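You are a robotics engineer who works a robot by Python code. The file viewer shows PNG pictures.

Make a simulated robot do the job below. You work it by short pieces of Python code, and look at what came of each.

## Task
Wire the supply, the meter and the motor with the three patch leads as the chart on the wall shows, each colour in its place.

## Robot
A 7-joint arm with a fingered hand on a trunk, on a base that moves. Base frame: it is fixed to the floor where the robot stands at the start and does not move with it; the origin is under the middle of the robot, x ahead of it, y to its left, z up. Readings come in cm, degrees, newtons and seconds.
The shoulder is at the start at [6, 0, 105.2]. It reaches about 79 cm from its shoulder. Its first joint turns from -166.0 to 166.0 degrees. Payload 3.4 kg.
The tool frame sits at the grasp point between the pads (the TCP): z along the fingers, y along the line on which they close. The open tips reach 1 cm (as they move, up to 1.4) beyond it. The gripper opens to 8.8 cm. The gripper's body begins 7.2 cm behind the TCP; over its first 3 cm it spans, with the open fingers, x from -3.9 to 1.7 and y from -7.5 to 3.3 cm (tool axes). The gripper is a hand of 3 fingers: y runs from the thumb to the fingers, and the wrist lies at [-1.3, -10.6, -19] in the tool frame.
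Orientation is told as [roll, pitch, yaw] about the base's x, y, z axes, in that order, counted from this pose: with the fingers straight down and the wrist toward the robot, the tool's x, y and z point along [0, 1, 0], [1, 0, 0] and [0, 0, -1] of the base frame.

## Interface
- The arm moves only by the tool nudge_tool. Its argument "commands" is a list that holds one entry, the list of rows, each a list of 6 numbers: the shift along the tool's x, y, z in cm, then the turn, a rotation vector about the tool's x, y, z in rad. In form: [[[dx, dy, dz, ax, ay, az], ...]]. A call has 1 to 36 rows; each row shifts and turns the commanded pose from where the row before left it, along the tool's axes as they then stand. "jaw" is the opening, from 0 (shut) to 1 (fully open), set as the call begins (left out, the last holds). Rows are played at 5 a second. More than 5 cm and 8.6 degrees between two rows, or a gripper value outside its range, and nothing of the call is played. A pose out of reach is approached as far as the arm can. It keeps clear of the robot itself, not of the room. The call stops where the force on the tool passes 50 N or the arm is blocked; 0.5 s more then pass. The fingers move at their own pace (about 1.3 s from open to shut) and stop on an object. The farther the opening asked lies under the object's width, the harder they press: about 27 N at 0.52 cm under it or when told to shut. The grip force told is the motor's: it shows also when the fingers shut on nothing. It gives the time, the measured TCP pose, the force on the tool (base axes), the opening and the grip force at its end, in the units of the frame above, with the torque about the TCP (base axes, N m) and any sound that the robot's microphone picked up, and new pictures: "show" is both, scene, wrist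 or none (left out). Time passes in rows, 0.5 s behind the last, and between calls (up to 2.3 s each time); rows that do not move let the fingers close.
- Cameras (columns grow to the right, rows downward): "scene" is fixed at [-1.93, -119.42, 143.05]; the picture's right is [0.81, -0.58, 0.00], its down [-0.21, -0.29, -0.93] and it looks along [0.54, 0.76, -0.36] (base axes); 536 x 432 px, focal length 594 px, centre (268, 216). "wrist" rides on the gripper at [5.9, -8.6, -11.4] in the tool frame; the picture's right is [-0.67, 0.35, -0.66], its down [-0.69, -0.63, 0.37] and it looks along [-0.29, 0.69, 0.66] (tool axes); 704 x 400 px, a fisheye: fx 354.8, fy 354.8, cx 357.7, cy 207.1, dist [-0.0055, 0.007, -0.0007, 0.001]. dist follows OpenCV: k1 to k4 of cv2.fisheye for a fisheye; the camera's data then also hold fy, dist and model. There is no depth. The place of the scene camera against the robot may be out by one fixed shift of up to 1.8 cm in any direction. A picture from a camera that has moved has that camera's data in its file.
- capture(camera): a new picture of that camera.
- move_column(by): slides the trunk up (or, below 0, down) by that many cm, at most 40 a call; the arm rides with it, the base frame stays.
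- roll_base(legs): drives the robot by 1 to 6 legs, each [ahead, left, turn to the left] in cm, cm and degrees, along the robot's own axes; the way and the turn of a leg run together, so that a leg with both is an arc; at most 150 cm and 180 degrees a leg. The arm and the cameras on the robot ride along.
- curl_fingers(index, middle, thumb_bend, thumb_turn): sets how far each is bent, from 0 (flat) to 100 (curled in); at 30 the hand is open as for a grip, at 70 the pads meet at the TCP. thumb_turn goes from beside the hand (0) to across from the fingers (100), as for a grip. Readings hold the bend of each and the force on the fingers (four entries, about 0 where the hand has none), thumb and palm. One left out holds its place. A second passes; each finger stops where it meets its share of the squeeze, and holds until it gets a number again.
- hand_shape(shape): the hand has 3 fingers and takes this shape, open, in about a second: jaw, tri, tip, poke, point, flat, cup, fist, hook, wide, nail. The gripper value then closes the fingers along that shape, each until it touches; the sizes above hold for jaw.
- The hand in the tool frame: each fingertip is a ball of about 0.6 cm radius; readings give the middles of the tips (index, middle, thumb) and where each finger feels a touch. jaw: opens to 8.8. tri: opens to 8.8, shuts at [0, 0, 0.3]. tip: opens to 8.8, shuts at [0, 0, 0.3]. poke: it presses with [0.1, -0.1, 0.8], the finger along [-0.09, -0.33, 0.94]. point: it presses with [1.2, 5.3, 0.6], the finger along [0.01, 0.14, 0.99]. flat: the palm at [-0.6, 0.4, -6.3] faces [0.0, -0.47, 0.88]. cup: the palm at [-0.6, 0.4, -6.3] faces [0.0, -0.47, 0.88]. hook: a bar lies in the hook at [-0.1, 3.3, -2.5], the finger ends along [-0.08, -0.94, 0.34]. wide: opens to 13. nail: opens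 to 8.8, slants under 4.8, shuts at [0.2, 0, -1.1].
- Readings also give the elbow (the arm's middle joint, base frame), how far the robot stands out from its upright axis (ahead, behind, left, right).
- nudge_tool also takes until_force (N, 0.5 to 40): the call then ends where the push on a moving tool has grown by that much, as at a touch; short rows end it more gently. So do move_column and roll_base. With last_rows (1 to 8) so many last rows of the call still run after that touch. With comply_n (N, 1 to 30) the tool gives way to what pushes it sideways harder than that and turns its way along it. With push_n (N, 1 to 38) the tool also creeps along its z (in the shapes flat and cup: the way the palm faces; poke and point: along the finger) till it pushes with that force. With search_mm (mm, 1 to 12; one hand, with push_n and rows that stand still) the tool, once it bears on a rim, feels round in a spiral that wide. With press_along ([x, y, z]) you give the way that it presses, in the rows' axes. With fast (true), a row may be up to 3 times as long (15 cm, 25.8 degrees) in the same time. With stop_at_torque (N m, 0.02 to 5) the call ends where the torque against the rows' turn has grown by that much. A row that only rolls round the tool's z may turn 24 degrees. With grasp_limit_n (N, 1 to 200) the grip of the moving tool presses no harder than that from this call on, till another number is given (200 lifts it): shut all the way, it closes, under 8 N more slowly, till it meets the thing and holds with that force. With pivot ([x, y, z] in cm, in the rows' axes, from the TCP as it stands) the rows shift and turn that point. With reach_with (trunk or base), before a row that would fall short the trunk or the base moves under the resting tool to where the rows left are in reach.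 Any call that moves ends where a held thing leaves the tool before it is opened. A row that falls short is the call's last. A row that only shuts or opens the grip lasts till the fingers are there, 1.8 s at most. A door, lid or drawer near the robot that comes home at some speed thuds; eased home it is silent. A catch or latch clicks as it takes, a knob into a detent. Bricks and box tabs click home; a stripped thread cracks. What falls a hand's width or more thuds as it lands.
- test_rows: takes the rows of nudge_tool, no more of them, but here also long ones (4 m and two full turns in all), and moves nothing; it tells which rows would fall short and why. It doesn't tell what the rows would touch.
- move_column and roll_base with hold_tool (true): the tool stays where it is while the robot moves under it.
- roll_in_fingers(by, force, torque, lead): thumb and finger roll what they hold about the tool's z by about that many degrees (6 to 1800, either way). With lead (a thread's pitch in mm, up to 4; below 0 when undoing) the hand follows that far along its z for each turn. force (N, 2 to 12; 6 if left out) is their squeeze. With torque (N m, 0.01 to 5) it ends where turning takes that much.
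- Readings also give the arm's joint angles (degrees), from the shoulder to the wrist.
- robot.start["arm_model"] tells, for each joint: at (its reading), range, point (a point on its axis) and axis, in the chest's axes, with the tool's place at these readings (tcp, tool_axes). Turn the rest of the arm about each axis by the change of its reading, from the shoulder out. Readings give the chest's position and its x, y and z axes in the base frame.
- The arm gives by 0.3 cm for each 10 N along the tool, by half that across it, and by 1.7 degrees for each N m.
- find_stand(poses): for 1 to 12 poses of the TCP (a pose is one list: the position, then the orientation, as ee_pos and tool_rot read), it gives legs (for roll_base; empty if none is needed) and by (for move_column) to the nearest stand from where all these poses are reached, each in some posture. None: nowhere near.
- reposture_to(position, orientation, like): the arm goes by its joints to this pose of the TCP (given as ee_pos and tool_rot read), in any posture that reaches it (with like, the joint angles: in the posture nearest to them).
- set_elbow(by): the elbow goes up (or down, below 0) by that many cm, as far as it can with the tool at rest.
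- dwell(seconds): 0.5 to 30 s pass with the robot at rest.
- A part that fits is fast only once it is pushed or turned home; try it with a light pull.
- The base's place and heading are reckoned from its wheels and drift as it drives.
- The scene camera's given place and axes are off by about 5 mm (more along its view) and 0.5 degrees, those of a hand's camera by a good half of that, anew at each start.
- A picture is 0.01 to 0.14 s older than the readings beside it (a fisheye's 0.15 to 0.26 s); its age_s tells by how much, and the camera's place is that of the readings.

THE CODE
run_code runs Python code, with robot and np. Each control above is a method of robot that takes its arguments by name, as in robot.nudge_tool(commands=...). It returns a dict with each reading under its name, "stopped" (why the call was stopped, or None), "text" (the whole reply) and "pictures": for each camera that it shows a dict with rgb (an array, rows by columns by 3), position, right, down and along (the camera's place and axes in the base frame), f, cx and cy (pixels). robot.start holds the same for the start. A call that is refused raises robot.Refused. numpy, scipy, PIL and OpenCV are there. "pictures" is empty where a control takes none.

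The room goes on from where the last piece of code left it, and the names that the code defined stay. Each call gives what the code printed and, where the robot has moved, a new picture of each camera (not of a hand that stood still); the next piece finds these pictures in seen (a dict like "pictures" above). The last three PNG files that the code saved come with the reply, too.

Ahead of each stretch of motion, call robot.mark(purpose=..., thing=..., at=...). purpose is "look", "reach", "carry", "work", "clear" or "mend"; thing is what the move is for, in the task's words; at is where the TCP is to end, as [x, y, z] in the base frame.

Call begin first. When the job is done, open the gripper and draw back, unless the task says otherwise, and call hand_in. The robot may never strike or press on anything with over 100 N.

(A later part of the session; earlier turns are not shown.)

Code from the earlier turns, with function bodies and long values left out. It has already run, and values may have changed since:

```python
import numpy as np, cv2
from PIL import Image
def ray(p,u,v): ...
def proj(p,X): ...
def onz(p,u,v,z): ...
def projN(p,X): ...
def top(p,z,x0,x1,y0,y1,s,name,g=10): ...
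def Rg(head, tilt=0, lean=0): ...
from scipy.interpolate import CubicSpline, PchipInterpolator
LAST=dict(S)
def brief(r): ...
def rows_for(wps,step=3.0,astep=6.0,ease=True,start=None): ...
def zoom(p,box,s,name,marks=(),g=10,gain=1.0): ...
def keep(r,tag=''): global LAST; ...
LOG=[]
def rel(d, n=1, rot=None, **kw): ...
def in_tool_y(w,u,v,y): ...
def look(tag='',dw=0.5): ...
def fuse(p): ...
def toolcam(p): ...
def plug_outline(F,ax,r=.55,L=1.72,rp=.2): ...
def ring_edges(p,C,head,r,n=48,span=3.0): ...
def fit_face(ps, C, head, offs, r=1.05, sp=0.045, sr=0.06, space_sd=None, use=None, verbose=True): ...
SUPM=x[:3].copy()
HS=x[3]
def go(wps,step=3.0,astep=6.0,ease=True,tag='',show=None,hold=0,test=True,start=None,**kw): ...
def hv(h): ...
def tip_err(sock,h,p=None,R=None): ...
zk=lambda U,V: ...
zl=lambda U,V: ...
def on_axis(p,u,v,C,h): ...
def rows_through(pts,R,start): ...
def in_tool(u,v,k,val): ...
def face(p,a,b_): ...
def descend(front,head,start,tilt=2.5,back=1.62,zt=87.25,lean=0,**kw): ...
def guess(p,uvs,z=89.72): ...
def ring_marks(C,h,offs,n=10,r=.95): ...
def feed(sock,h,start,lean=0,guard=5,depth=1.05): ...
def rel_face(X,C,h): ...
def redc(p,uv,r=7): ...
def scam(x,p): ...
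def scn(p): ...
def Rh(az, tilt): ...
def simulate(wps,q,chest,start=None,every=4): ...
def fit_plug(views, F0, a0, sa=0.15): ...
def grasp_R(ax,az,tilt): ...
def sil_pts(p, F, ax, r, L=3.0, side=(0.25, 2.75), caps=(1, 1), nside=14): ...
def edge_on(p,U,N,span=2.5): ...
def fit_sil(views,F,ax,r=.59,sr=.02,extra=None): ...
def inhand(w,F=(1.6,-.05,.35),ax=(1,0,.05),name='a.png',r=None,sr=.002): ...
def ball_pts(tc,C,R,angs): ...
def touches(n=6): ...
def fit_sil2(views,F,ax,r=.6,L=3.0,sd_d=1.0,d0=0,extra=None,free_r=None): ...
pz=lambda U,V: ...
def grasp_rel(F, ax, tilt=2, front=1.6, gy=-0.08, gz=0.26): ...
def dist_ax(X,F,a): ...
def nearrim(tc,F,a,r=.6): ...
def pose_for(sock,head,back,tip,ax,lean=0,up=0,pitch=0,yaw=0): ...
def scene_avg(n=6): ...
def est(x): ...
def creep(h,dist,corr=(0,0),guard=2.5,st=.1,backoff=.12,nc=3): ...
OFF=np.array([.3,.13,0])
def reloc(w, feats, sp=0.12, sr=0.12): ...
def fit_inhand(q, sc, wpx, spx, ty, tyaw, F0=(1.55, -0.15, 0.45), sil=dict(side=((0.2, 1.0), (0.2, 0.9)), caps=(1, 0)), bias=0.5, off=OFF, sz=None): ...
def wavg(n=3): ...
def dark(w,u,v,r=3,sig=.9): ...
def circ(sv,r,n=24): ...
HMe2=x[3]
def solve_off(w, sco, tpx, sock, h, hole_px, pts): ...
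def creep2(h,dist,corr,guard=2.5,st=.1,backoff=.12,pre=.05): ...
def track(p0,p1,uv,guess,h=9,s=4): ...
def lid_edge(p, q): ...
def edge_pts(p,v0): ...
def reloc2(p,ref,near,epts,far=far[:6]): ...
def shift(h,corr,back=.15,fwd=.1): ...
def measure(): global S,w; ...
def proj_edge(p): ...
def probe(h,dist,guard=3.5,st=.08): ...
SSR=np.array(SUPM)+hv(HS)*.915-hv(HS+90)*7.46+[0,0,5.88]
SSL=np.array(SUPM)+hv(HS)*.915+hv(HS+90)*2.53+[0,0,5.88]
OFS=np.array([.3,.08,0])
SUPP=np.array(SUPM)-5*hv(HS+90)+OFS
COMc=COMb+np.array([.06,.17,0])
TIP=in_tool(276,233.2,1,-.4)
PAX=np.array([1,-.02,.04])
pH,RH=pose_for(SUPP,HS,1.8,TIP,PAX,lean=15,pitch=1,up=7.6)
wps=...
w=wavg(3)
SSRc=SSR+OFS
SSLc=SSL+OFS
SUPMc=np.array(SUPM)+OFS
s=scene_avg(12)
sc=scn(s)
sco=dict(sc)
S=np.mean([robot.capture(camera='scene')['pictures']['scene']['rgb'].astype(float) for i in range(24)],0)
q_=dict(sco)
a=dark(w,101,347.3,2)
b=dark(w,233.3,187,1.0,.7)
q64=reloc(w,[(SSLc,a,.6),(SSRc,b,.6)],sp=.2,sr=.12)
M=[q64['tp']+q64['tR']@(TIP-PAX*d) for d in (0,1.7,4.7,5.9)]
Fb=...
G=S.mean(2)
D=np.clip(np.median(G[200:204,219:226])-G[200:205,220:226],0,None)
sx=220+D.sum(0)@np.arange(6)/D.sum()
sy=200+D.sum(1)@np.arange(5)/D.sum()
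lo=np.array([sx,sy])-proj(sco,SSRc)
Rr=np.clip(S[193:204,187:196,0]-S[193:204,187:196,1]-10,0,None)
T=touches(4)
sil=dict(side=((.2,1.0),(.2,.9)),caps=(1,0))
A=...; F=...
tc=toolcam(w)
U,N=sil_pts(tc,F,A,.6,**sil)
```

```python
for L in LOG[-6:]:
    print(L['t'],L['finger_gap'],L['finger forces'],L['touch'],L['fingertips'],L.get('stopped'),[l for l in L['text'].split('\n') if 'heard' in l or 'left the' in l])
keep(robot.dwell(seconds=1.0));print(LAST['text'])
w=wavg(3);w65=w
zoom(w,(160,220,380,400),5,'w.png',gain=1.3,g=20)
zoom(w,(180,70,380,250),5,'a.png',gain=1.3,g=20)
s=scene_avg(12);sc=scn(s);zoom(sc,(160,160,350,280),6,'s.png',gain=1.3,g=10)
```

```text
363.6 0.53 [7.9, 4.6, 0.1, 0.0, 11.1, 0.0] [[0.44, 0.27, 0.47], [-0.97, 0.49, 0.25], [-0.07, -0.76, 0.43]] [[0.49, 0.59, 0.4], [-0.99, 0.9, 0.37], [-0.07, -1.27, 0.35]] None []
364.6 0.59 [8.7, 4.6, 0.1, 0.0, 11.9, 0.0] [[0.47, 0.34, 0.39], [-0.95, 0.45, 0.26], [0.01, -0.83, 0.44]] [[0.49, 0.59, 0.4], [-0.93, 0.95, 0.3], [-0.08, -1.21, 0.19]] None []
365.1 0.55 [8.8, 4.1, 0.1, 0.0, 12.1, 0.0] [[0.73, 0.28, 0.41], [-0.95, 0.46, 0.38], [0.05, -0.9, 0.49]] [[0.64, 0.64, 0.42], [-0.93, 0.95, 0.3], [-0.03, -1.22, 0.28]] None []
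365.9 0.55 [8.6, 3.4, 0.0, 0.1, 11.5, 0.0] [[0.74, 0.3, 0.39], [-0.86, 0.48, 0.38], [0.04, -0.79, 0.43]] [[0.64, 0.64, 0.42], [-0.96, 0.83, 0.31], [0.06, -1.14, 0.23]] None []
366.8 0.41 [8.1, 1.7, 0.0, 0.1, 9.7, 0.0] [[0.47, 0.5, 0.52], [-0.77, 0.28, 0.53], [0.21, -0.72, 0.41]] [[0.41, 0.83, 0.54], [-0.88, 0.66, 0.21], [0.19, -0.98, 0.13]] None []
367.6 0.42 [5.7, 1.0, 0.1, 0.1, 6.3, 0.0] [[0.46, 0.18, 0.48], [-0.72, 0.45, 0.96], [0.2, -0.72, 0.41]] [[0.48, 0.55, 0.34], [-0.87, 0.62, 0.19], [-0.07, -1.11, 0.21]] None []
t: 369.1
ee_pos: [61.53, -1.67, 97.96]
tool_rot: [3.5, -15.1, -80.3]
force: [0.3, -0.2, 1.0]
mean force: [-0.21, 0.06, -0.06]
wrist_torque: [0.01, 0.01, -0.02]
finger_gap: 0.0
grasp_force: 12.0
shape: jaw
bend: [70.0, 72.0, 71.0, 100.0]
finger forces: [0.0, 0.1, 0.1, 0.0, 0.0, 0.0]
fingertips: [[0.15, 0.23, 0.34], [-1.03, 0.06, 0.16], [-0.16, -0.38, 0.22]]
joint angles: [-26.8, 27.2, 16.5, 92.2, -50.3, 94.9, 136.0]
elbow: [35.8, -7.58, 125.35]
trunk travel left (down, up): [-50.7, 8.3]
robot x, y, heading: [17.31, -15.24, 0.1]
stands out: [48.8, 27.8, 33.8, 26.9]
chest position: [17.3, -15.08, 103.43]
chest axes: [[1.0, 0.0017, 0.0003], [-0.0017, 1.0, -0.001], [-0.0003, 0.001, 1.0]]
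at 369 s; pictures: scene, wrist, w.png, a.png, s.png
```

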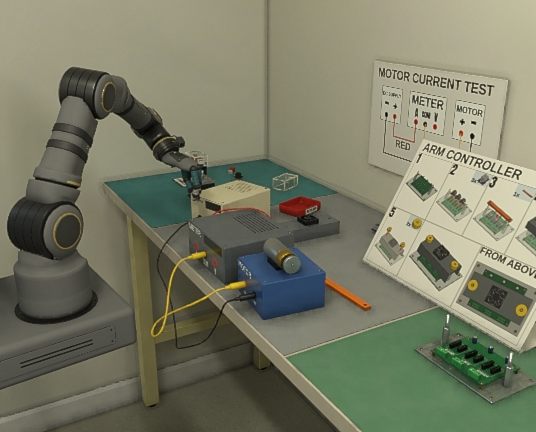

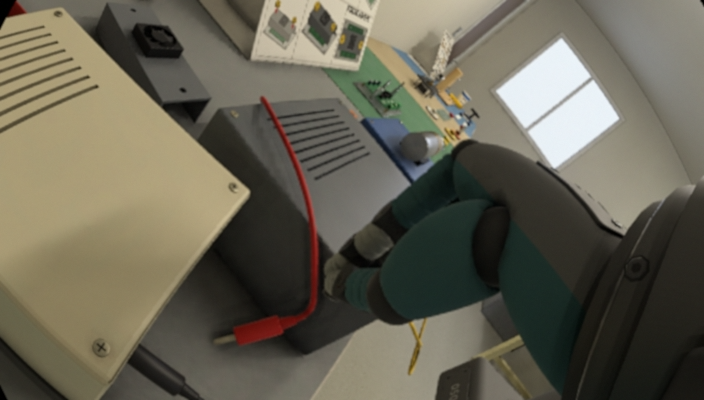

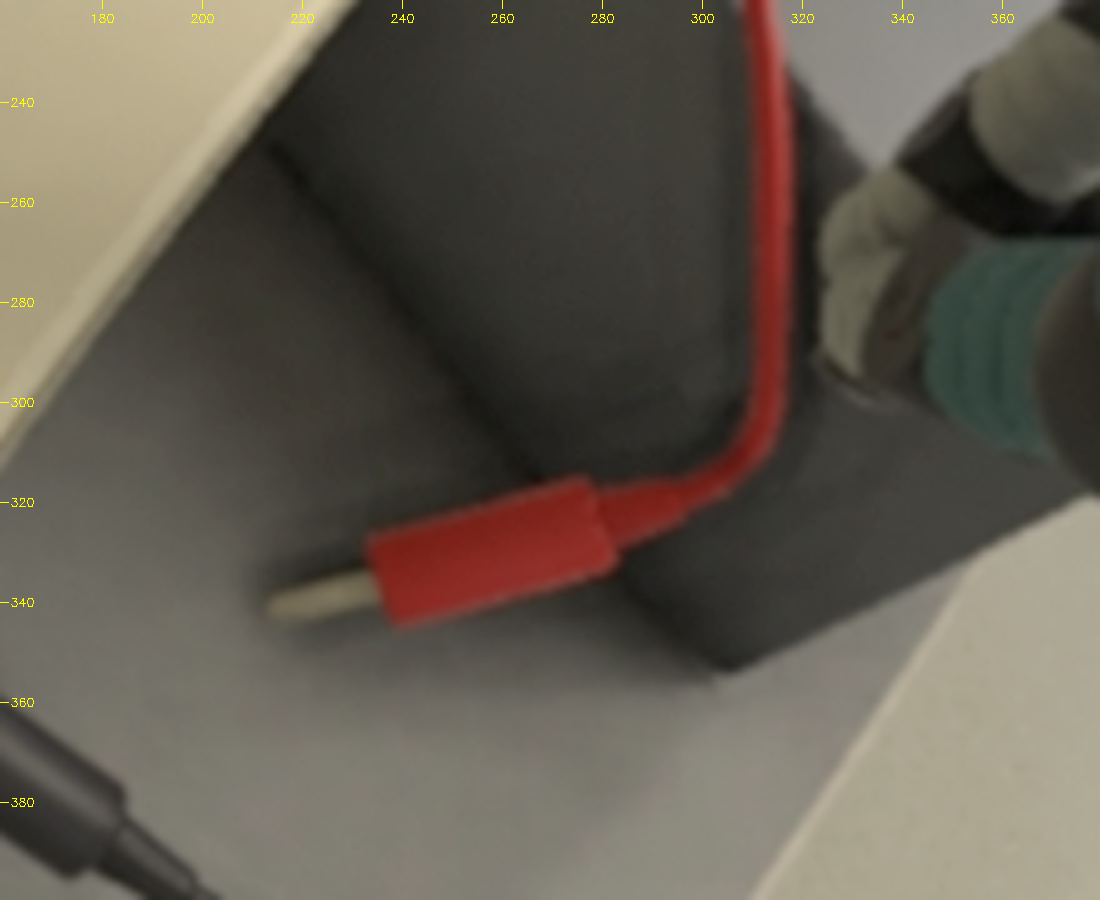

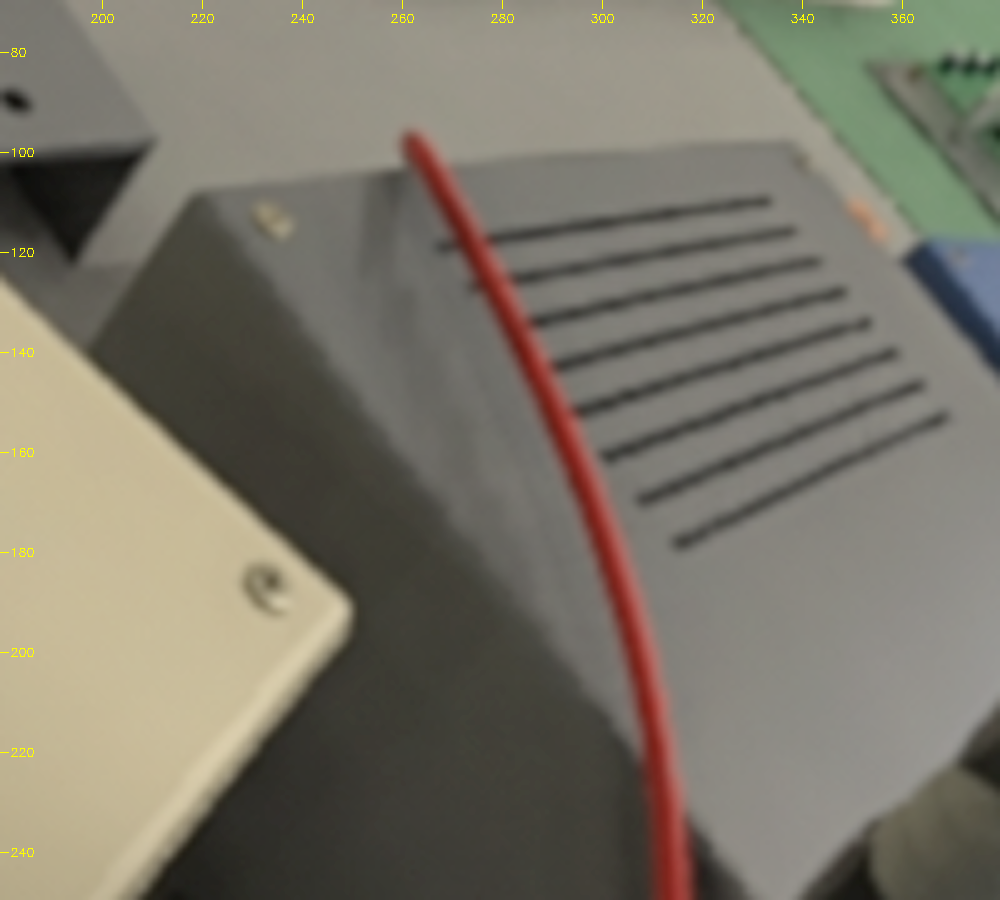

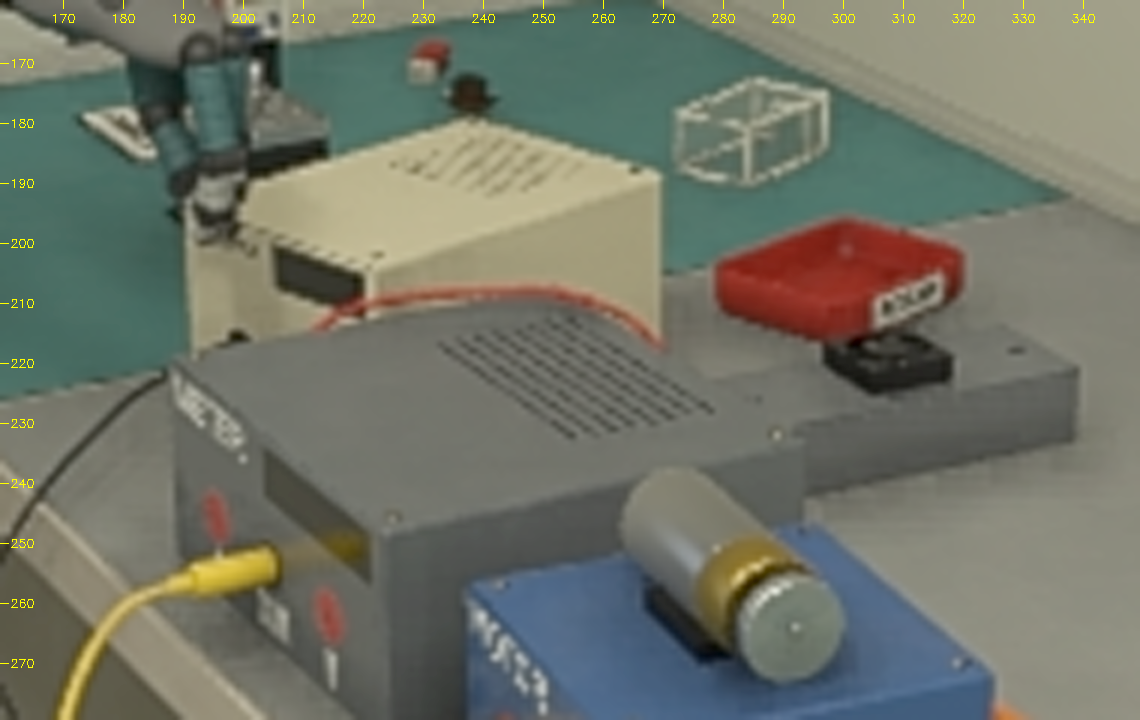

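```python
a=dark(w,101,347.3,2);b=dark(w,233.3,187,1.0,.7)
q65=reloc(w,[(SSLc,a,.6),(SSRc,b,.6)],sp=.2,sr=.12)
for z in (86.4,86.8,87.3): print(z,onz(q65,213.3,341.3,z),onz(q65,236.3,335.8,z),onz(q65,280,323.5,z))
for bias in (0,.4):
  for pz in (0,-.35):
    F0=onz(q65,236.3,335.8,87.);a0=np.r_[hv(65)[:2],pz]
    Fa,Aa,b_=fit_sil2([(q65,dict(caps=(1,1)))],F0,a0,d0=bias,sd_d=.15,extra=lambda F,A:(proj(q65,F+A*1.68)-[213,341.5])/.5)
    print('   tip',Fa+Aa*1.7,'rear',Fa-Aa*3,'head',np.degrees(np.arctan2(Aa[1],Aa[0])),'pitch',np.degrees(np.arcsin(Aa[2])),'rear to meter wall',rel_face(Fa-Aa*3,COMc,HMe2)-[0,9.52,0])
U,N=sil_pts(q65,Fa,Aa,.6);zoom(q65,(200,295,320,360),9,'a.png',marks=[tuple(u) for u in U]+[Fa+Aa*d for d in (1.7,0,-3,-4.2)],gain=1.3)
top(q65,86.3,50,70,-10,10,45,'b.png',g=2)
```

```text
shift [ 0.122 -0.135 -0.242] turn [ 0.01   0.01  -0.026] res [ 0.036 -0.281 -0.12   0.402]
86.4 [62.65 -1.47 86.4 ] [61.73 -3.07 86.4 ] [59.8  -6.62 86.4 ]
86.8 [62.69 -1.24 86.8 ] [61.8  -2.81 86.8 ] [59.9  -6.29 86.8 ]
87.3 [62.74 -0.96 87.3 ] [61.87 -2.49 87.3 ] [60.02 -5.88 87.3 ]
front [61.536 -3.887 85.147] axis [ 0.489  0.696 -0.525] bias 1.24 r 0.600 sd [0.074 0.248 0.315 0.08  0.092 0.123 0.001] rms 0.30
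   tip [62.368 -2.703 84.254] rear [60.068 -5.976 86.722] head 54.91504468685848 pitch -31.668754016187673 rear to meter wall [ 3.458  0.189 -3.057]
front [61.771 -2.819 86.813] axis [ 0.467  0.622 -0.629] bias 0.76 r 0.600 sd [0.034 0.129 0.177 0.011 0.024 0.097 0.001] rms 0.23
   tip [62.565 -1.762 85.744] rear [60.371 -4.685 88.699] head 53.107555969613195 pitch -38.955906823891986 rear to meter wall [ 3.615  1.506 -1.081]
front [61.537 -3.885 85.147] axis [ 0.489  0.696 -0.525] bias 1.21 r 0.600 sd [0.074 0.248 0.315 0.08  0.092 0.124 0.001] rms 0.24
   tip [62.369 -2.701 84.254] rear [60.069 -5.974 86.722] head 54.90794756436462 pitch -31.662928695653143 rear to meter wall [ 3.459  0.191 -3.058]
front [61.77  -2.825 86.805] axis [ 0.467  0.621 -0.629] bias 0.77 r 0.600 sd [0.034 0.128 0.176 0.011 0.024 0.095 0.001] rms 0.19
   tip [62.564 -1.769 85.735] rear [60.37  -4.689 88.693] head 53.07913291773603 pitch -39.000862724533434 rear to meter wall [ 3.614  1.503 -1.086]
at 369 s; pictures: a.png, b.png
```

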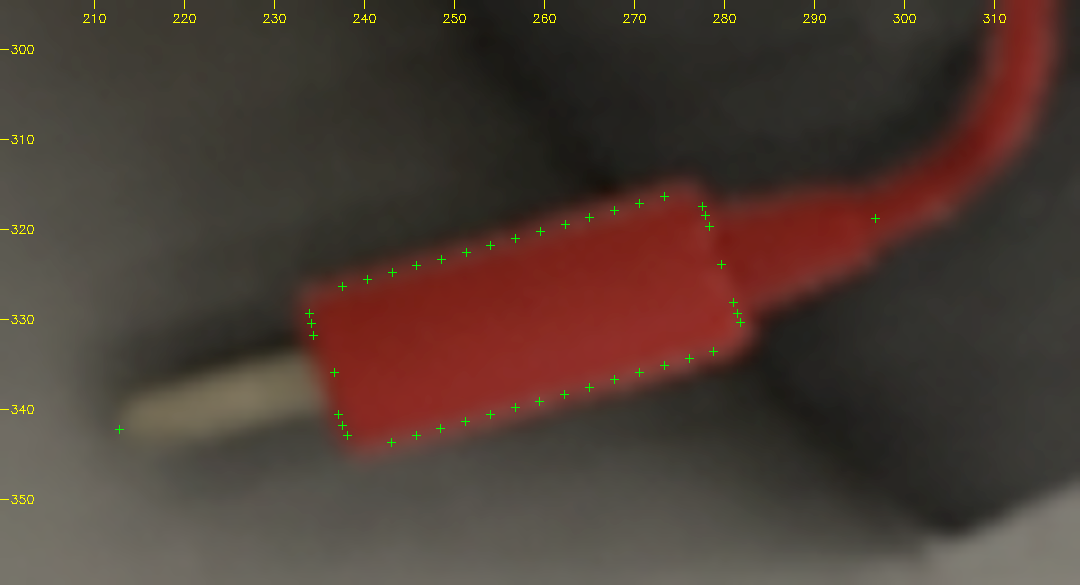

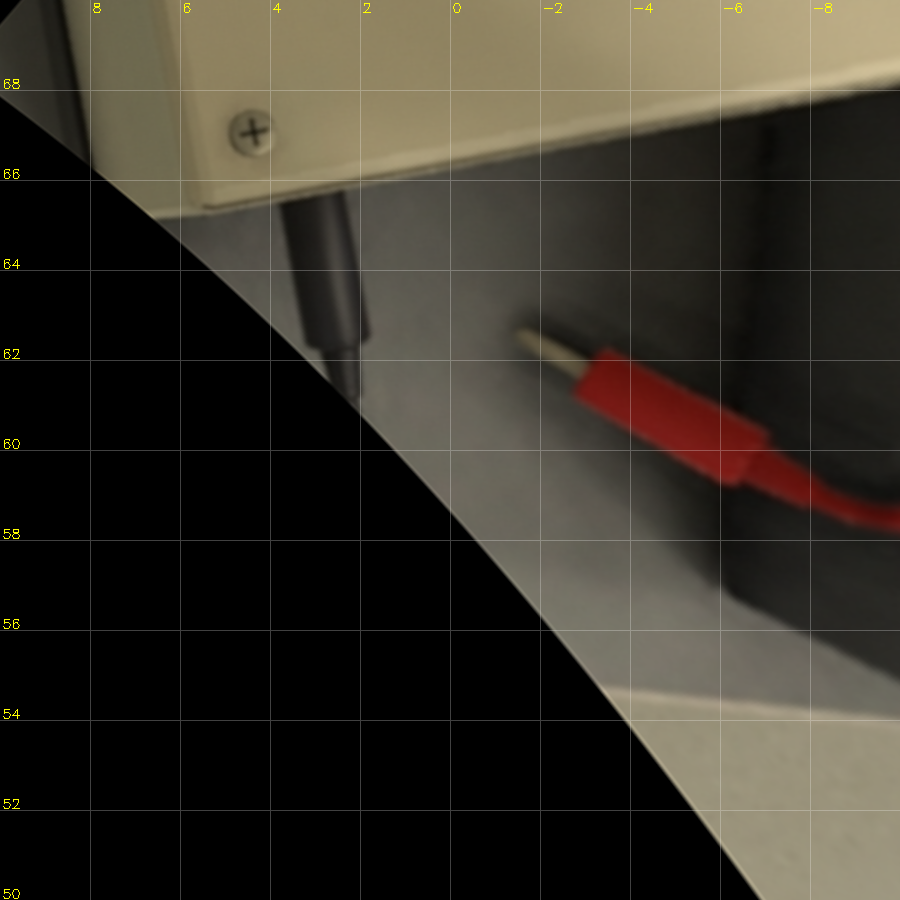

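```python
robot.mark(purpose='mend',thing='red lead, other plug behind the meter',at=[70.5,-9,102])
r=go([([64.5,-4,101],Rg(6,3,8)),([70.5,-9,102],Rg(-5,2,0))],step=2.2,astep=5,jaw=.33)
look('r2 look',.8);w=wavg(3);w66=w
Image.fromarray(cv2.resize(w['rgb'],None,fx=2,fy=2,interpolation=cv2.INTER_CUBIC)).save('w.png')
top(w,86.8,68,88,-32,-6,40,'a.png',g=2)
s=scene_avg(12);sc=scn(s);zoom(sc,(190,160,350,260),7,'s.png',gain=1.3,g=10)
```

```text
{'stopped': None, 't': 371.2, 'ee_pos': [70.51, -9.17, 101.97], 'tool_rot': [1.9, 0.3, -94.9], 'force': [0.1, 0.3, -0.4], 'wrist_torque': [-0.01, -0.02, -0.01], 'finger_gap': 2.91, 'grasp_force': 0.0, 'finger forces': [0.0, 0.0, 0.0, 0.0, 0.1, 0.1], 'fingertips': [[0.56, 2.03, 0.35], [-0.94, 2.01, 0.31], [-0.02, -2.17, 0.24]], 'joint angles': [-12.8, 35.8, 11.3, 64.0, -39.6, 97.3, 119.4]}
  > joints allow a turn about the tool's z of: [20.0, -220.0]
at 372 s; pictures: scene, wrist, w.png, a.png, s.png
```

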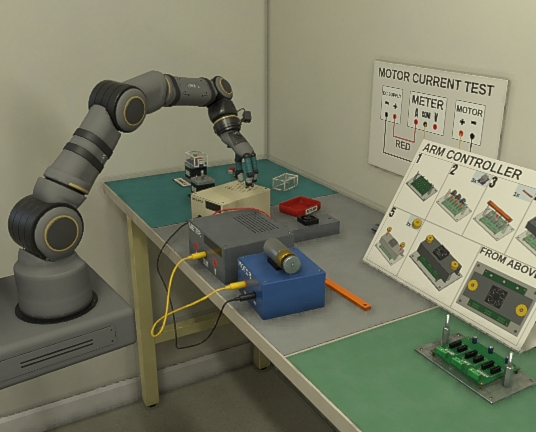

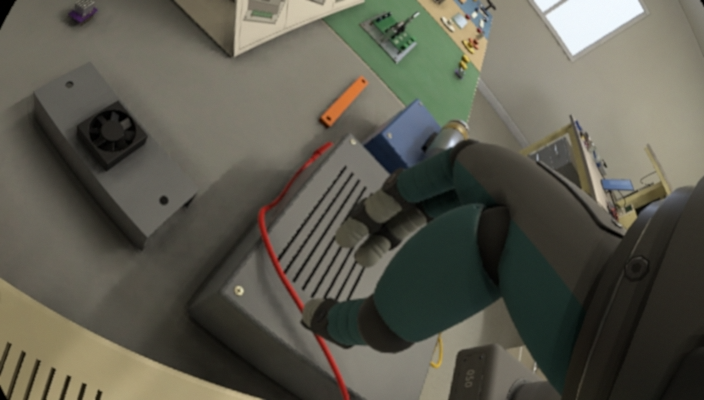

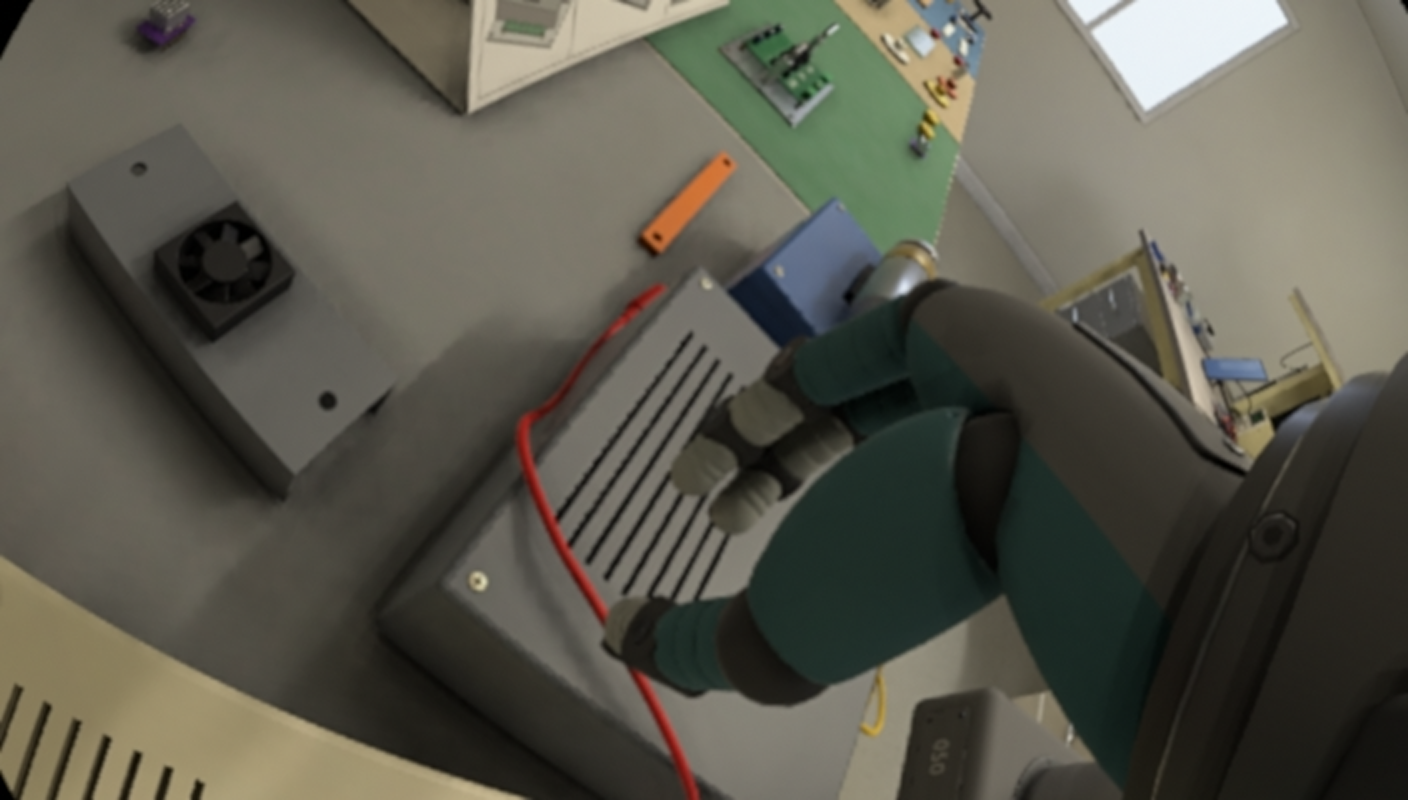

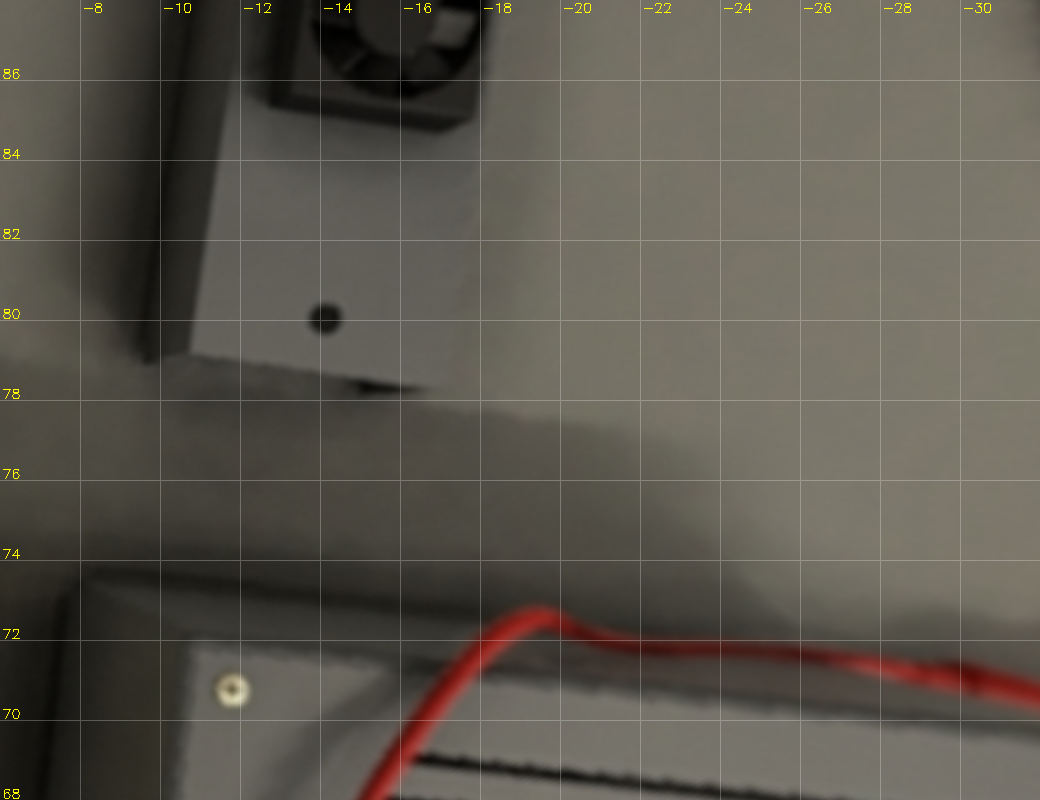

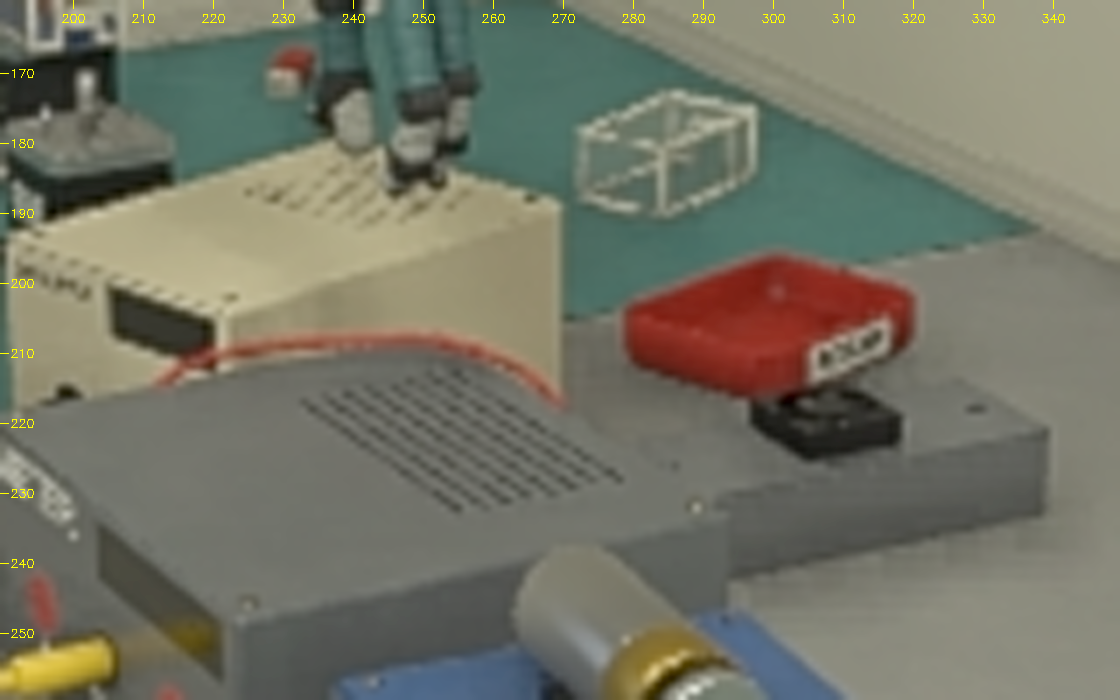

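```python
w=wavg(8);w66=w
zoom(w,(280,110,370,200),11,'a.png',gain=1.3)
zoom(w,(220,130,380,400),4,'b.png',gain=1.3,g=20)
print(w['position'])
for px in [(333,143),(318,152),(313,157),(300,170),(285,190),(272,203),(262,210)]:
    print(px,[rel_face(onz(w,*px,z),COMc,HMe2).round(1) for z in (86.8,89,91,93)])
```

```text
[ 76.603  -1.201 113.713]
(333, 143) [array([ 16.4, -16.3,  -3. ]), array([ 16.7, -13.6,  -0.8]), array([ 16.9, -11.2,   1.2]), array([17.1, -8.8,  3.2])]
(318, 152) [array([ 17.1, -13.3,  -3. ]), array([ 17.3, -10.9,  -0.8]), array([17.4, -8.7,  1.2]), array([17.6, -6.5,  3.2])]
(313, 157) [array([ 17.1, -12.1,  -3. ]), array([17.3, -9.8, -0.8]), array([17.5, -7.7,  1.2]), array([17.6, -5.6,  3.2])]
(300, 170) [array([17.2, -9.3, -3. ]), array([17.4, -7.2, -0.8]), array([17.6, -5.3,  1.2]), array([17.7, -3.4,  3.2])]
(285, 190) [array([17., -6., -3.]), array([17.2, -4.2, -0.8]), array([17.4, -2.5,  1.2]), array([17.6, -0.8,  3.2])]
(272, 203) [array([17.2, -3.7, -3. ]), array([17.3, -2.1, -0.8]), array([17.5, -0.6,  1.2]), array([17.7,  0.9,  3.2])]
(262, 210) [array([17.4, -2.4, -3. ]), array([17.6, -0.8, -0.8]), array([17.7,  0.6,  1.2]), array([17.9,  1.9,  3.2])]
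at 372 s; pictures: a.png, b.png
```

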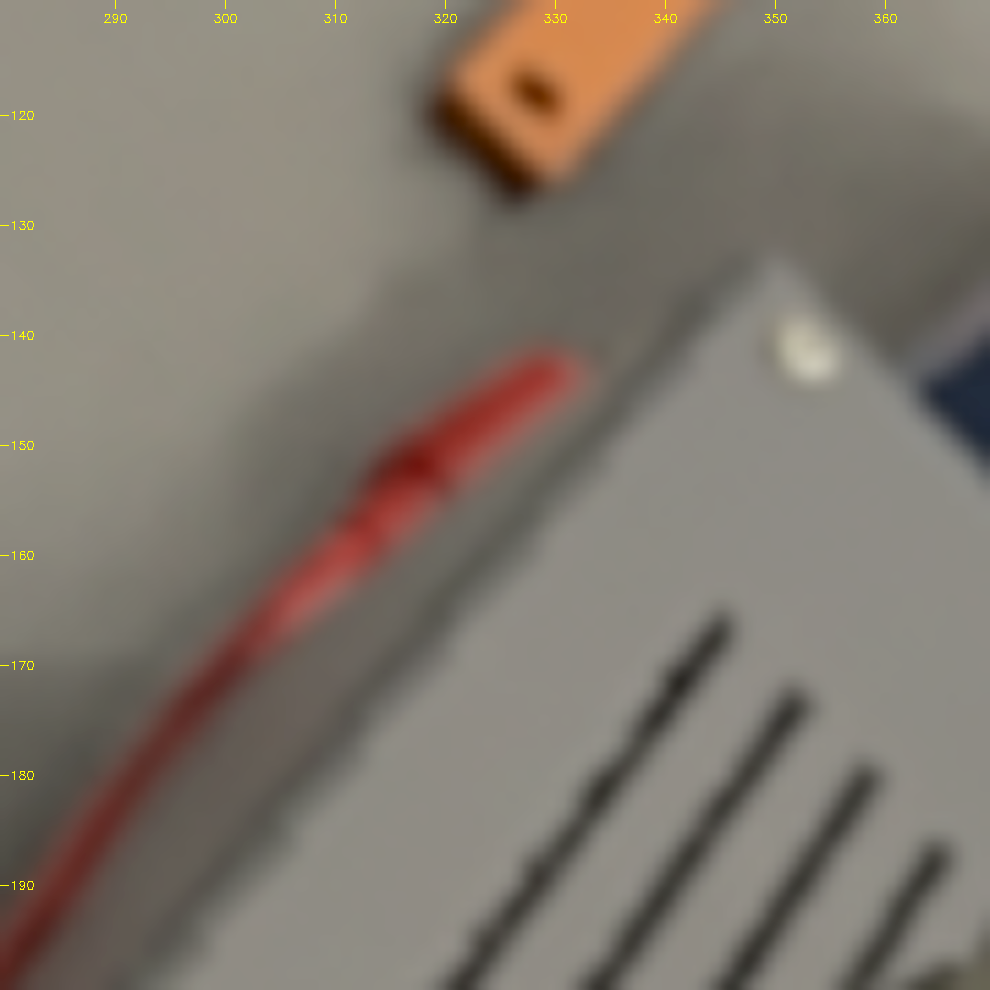

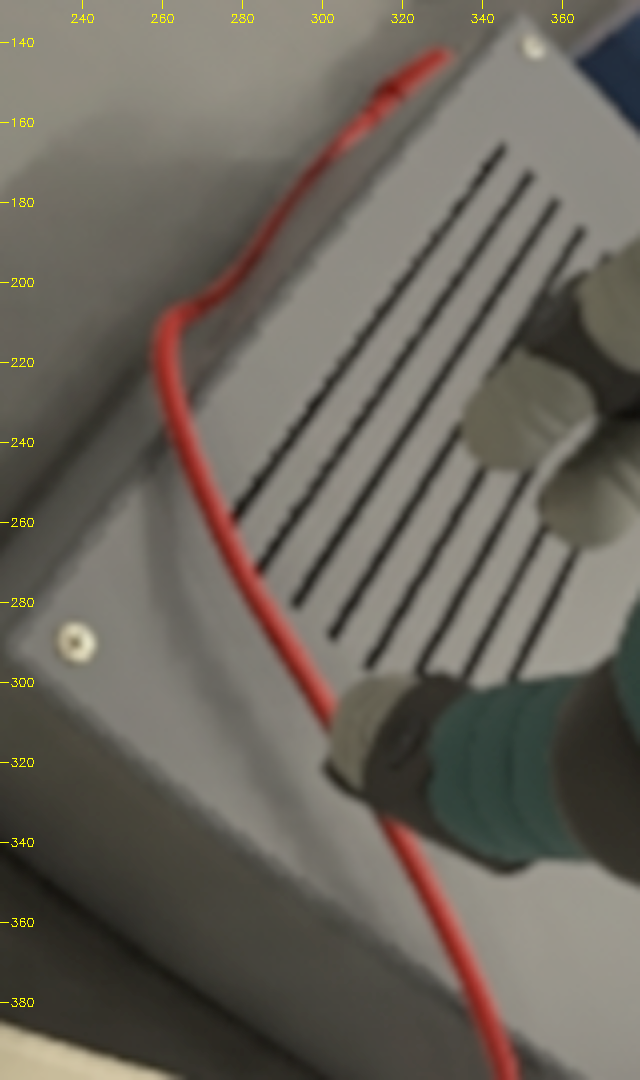

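```python
S=np.mean([robot.capture(camera='scene')['pictures']['scene']['rgb'].astype(float) for i in range(16)],0)
sco=dict(scn(s));sco['position']=sco['position']+OFF
MRL=COMc+hv(HMe2)*16.1+hv(HMe2+90)*8.61+[0,0,5.09];MRR=MRL-hv(HMe2+90)*17.22;MFR=MRR-hv(HMe2)*15.15;MFL=MRL-hv(HMe2)*15.15
print(proj(w66,MRL),proj(w66,MRR))
q66=reloc(w66,[(MRL,(238.8,290.2),.7),(MRR,(353,140.8),.7)],sp=.15,sr=.1)
def bright(S,u,v,r=2):
    G=S[v-r:v+r+1,u-r:u+r+1,0]-S[v-r:v+r+1,u-r:u+r+1,2];G=np.clip(G-np.median(G),0,None)**2;return np.array([u-r+G.sum(0)@np.arange(2*r+1)/G.sum(),v-r+G.sum(1)@np.arange(2*r+1)/G.sum()])
print(bright(S,289,232)-proj(sco,MRR),bright(S,225,246)-proj(sco,MFR))
lo=np.array([.8,.3])
red=lambda I:np.clip(I[...,0]-I[...,1]-22,0,None)
Rs=red(S);cs=[]
for u in range(214,268,3):
    c=Rs[203:222,u]**2;cs.append((u,203+c@np.arange(19)/c.sum()))
Rw=red(w66['rgb'].astype(float));cw=[]
for v in list(range(214,298,2))+list(range(342,398,2)):
    c=Rw[v,250:360]**2
    if c.sum()>0: cw.append((250+c@np.arange(110)/c.sum(),v))
cw=np.array(cw);fu=PchipInterpolator(cw[:,1],cw[:,0]);ARC=[]
for u,v in cs:
    o,d=ray(sco,u-lo[0],v-lo[1]);ts=np.arange(120,160,.02);X=o+np.outer(ts,d);uu,vv=projN(q66,X);ok=(vv>214)&(vv<397)
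    if not ok.any(): continue
    e=np.where(ok,abs(uu-fu(np.clip(vv,214,397))),99);k=e.argmin()
    if e[k]<1: ARC.append(X[k]);print(u,X[k].round(2),rel_face(X[k],COMc,HMe2).round(2))
ARC=np.array(ARC);print(q66['tp']-w66['tp'])
```

```text
[237.444 292.239] [352.646 141.456]
shift [0.008 0.136 0.001] turn [-0.004  0.001  0.001] res [-0.26   0.29   0.229 -0.174]
[0.671 0.257] [0.798 0.897]
214 [63.4  -6.37 94.79] [6.82 9.69 5.01]
217 [64.05 -6.66 95.15] [7.49 9.48 5.37]
220 [64.66 -7.   95.38] [8.14 9.21 5.6 ]
223 [65.27 -7.35 95.53] [8.78 8.92 5.75]
226 [65.86 -7.72 95.63] [9.41 8.62 5.85]
229 [66.47 -8.06 95.72] [10.05  8.35  5.94]
232 [67.08 -8.4  95.78] [10.7   8.09  6.  ]
235 [67.68 -8.75 95.8 ] [11.34  7.81  6.02]
238 [68.3  -9.09 95.8 ] [11.98  7.54  6.02]
241 [68.91 -9.43 95.81] [12.63  7.27  6.03]
244 [69.52 -9.76 95.81] [13.28  7.01  6.03]
247 [ 70.14 -10.09  95.81] [13.93  6.74  6.03]
250 [ 70.76 -10.43  95.76] [14.58  6.48  5.98]
253 [ 71.33 -10.83  95.66] [15.19  6.14  5.88]
256 [ 71.85 -11.31  95.51] [15.77  5.72  5.73]
259 [ 72.37 -11.8   95.34] [16.33  5.3   5.56]
262 [ 72.83 -12.36  95.1 ] [16.86  4.79  5.33]
265 [ 73.23 -13.02  94.73] [17.32  4.18  4.95]
[0.008 0.136 0.001]
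at 372 s; pictures: none, as the robot has not moved
```

```python
PN=np.array([70.4,-10.25,95.8])-(q66['tp']-w66['tp']);HP=-31.
RP=Rg(HP,1.0);g=PN+RP[:,1]*.15
robot.mark(purpose='mend',thing='red lead, cable at its arch',at=[float(v) for v in g])
p,R=w66['tp'],w66['tR']
rows=rows_for([(np.r_[g[:2],98.3],RP)],1.0,5,ease=False,start=(p,R))
for dz in (.7,.55,.4,.3,.2,.15,.15,.15,.15,.15,.15): rows.append([float(v) for v in RP.T@np.array([0,0,-dz])]+[0.]*3)
t=robot.test_rows(commands=[rows]);print(t['text']);assert 'every row is in reach' in t['text']
r=keep(robot.nudge_tool(commands=[rows],until_force=3.0));brief(r)
look('pinch',.5);w=wavg(2);w67=w;print(LAST['touch'],LAST['mean force'],w['tp'])
zoom(w,(230,150,430,380),4.5,'w.png',marks=[tuple(proj(toolcam(w),np.array([x_,-.15,0.]))) for x_ in (-1,0,1,2)],gain=1.2,g=20)
s=scene_avg(8);sc=scn(s);zoom(sc,(205,175,295,235),12,'s.png',gain=1.3,g=10)
```

```text
every row is in reach
fingertips at the last pose, as now bent (base frame): [[69.8, -12.4, 95.0], [68.6, -11.6, 95.0], [71.6, -8.5, 95.1]]
{'stopped': "stopped in row 17: the force on the tool changed by as much as was asked; the commanded pose now lies on the row's line, as far along as the tool got", 't': 376.5, 'ee_pos': [70.52, -10.38, 95.59], 'tool_rot': [1.1, -0.1, -121.1], 'force': [0.3, -0.9, 2.6], 'wrist_torque': [0.02, 0.0, 0.0], 'finger_gap': 2.95, 'grasp_force': 0.0, 'finger forces': [0.0, 0.1, 0.0, 0.0, 1.5, 0.0], 'fingertips': [[0.56, 2.03, 0.35], [-0.94, 2.01, 0.31], [-0.02, -2.17, 0.24]], 'joint angles': [-11.0, 50.4, 10.1, 51.6, -32.3, 106.6, 139.5]}
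  > touch: [-, -, [0.4, -2.47, 1.01]]
  > joints allow a turn about the tool's z of: [10.0, -120.0]
  > stopped in row 17: the force on the tool changed by as much as was asked; the commanded pose now lies on the row's line, as far along as the tool got
[None, None, [0.27, -2.41, 0.99]] [-0.47, 0.37, 1.74] [ 70.418 -10.367  95.543]
at 377 s; pictures: scene, wrist, w.png, s.png
```

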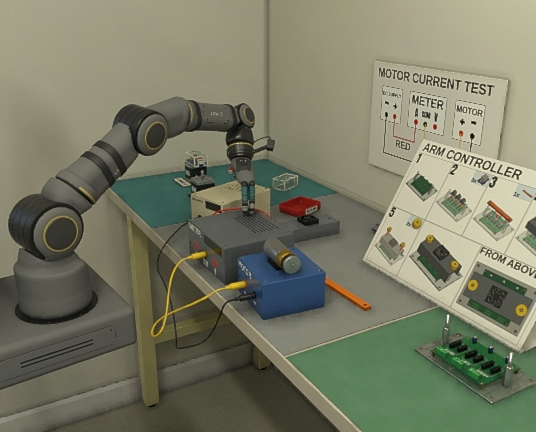

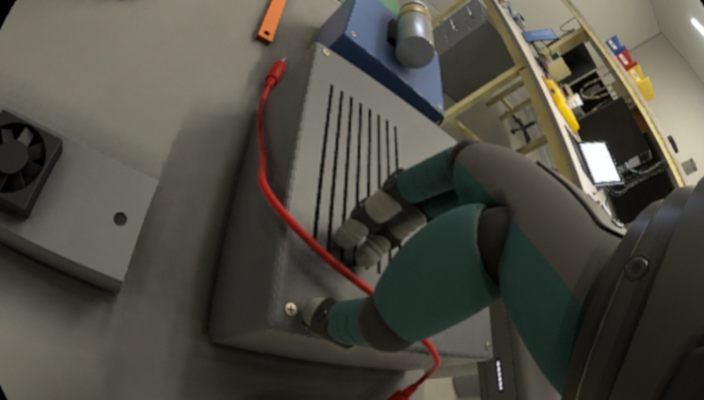

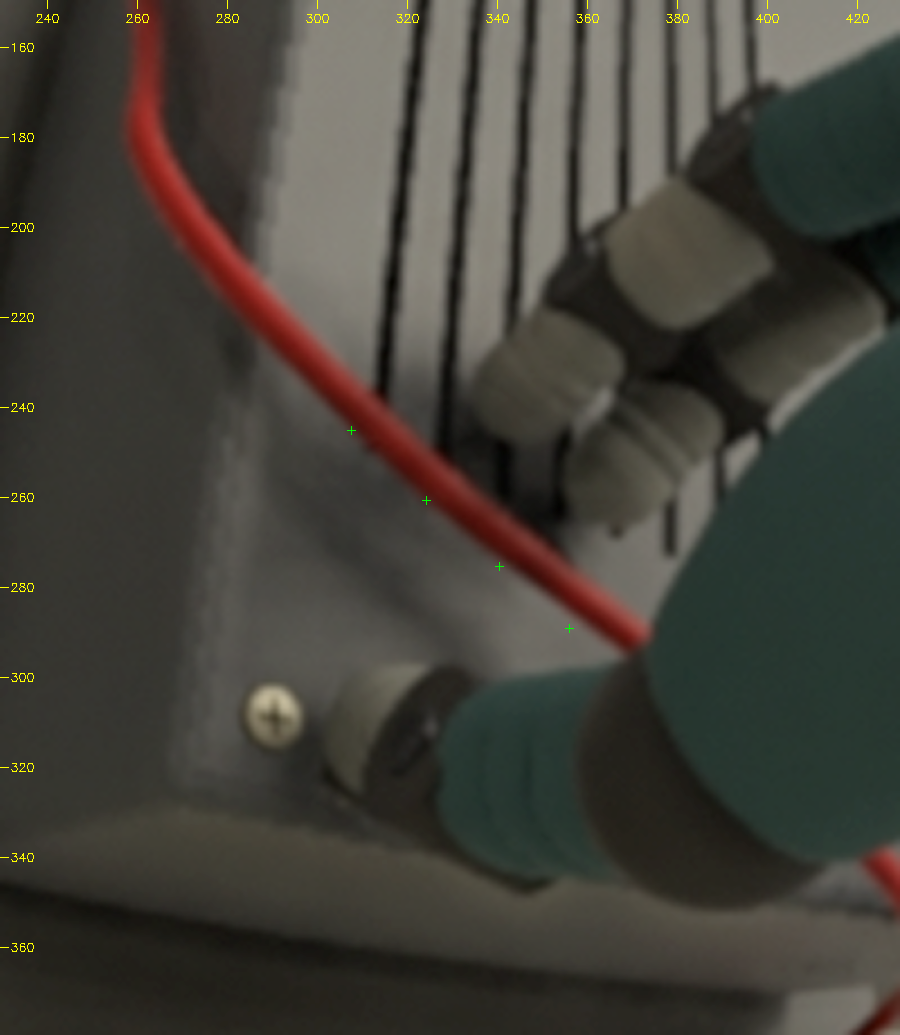

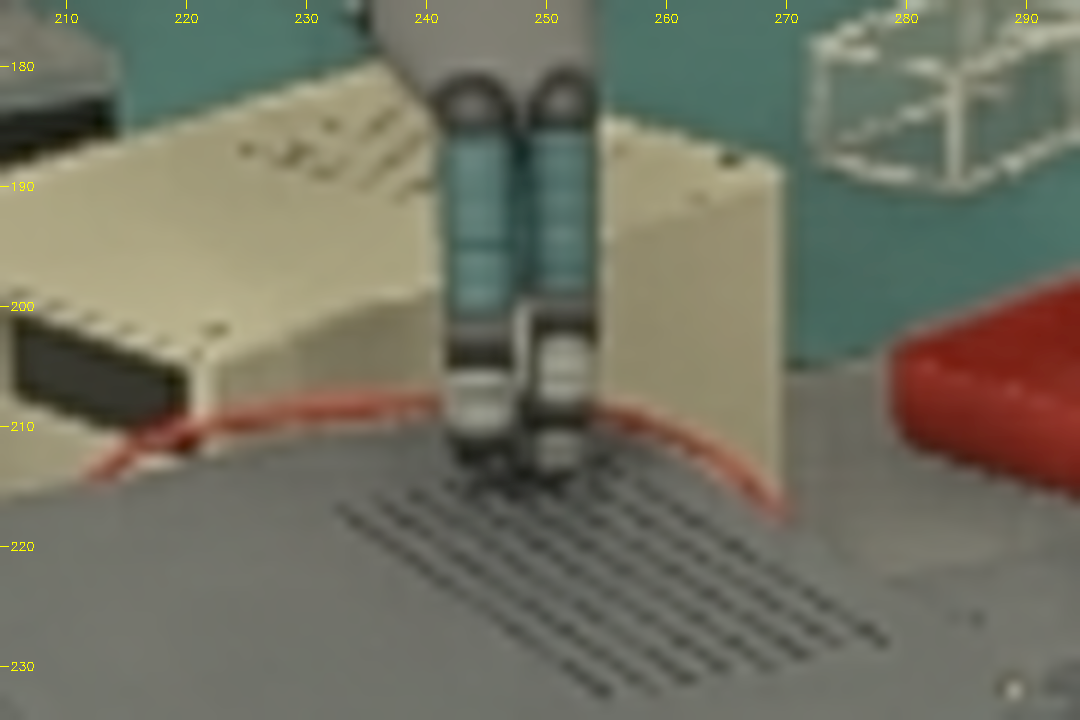

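```python
for px in [(272,80),(281,63),(286,57)]: print(px,onz(w,*px,86.82),rel_face(onz(w,*px,86.82),COMc,HMe2))
r=keep(robot.nudge_tool(commands=[[[0.]*6]*2],jaw=0,grasp_limit_n=12));brief(r)
r=rel([.5,-.3,2.5],4)
look('cable lifted',.5);w=wavg(2);w68=w;print(LAST['touch'],LAST['finger forces'])
zoom(w,(230,30,460,400),2.8,'w.png',gain=1.2,g=20)
s=scene_avg(8);sc=scn(s);zoom(sc,(205,175,295,235),12,'s.png',gain=1.3,g=10)
```

```text
(272, 80) [ 70.8  -29.98  86.82] [ 16.801 -12.948  -2.959]
(281, 63) [ 70.14 -32.85  86.82] [ 16.465 -15.873  -2.959]
(286, 57) [ 69.7  -34.11  86.82] [ 16.168 -17.175  -2.959]
{'stopped': None, 't': 378.0, 'ee_pos': [70.44, -10.28, 95.5], 'tool_rot': [1.1, 0.0, -121.1], 'force': [0.6, 0.8, 2.7], 'wrist_torque': [0.06, -0.05, 0.0], 'finger_gap': 0.73, 'grasp_force': 0.0, 'finger forces': [0.0, 0.0, 0.0, 0.0, 2.6, 0.0], 'fingertips': [[0.5, 0.79, 0.3], [-0.93, 0.74, 0.27], [-0.02, -1.42, 0.29]], 'joint angles': [-11.1, 50.4, 10.1, 51.5, -32.3, 106.7, 139.5]}
  > mean force: [0.79, 1.36, 2.4]
  > touch: [-, -, [0.29, -1.71, 1.13]]
  > joints allow a turn about the tool's z of: [10.0, -120.0]
{'stopped': None, 't': 379.7, 'ee_pos': [71.03, -10.65, 98.13], 'tool_rot': [1.1, -0.2, -121.1], 'force': [-0.2, -0.5, -0.1], 'wrist_torque': [-0.04, -0.05, 0.03], 'finger_gap': 0.0, 'grasp_force': 11.7, 'finger forces': [0.0, 0.0, 0.1, 0.0, 0.0, 0.0], 'fingertips': [[0.66, -0.14, 0.18], [-0.85, -0.03, 0.33], [-0.14, -0.58, 0.27]], 'joint angles': [-11.5, 51.5, 9.3, 44.9, -33.0, 111.2, 136.2]}
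  > joints allow a turn about the tool's z of: [0.0, -250.0]
Traceback (most recent call last):
  File "code168", line 4, in <module>
    look('cable lifted',.5);w=wavg(2);w68=w;print(LAST['touch'],LAST['finger forces'])
                                                  ~~~~^^^^^^^^^
KeyError: 'touch'
at 380 s; pictures: scene, wrist
```

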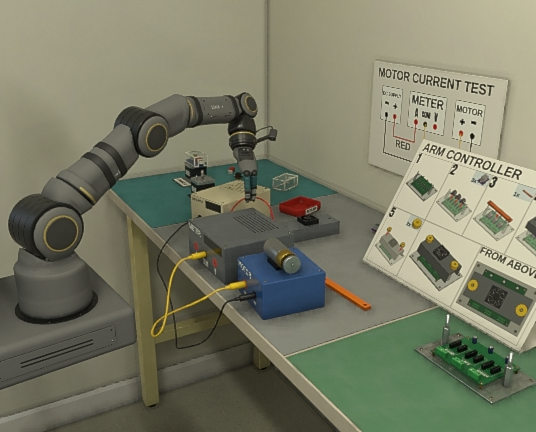

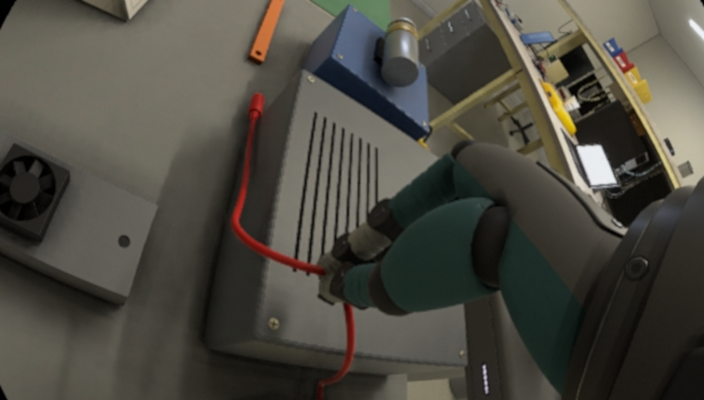

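```python
w=wavg(3);w68=w
zoom(w,(290,220,400,400),6,'w.png',gain=1.3,g=20)
s=scene_avg(8);sc=scn(s);zoom(sc,(205,170,295,235),12,'s.png',gain=1.3,g=10)
for px in [(256,110),(258,96)]: print(px,onz(w,*px,86.82),rel_face(onz(w,*px,86.82),COMc,HMe2))
```

```text
(256, 110) [ 71.35 -28.52  86.82] [ 17.184 -11.435  -2.959]
(258, 96) [ 71.39 -30.33  86.82] [ 17.426 -13.23   -2.959]
at 380 s; pictures: w.png, s.png
```

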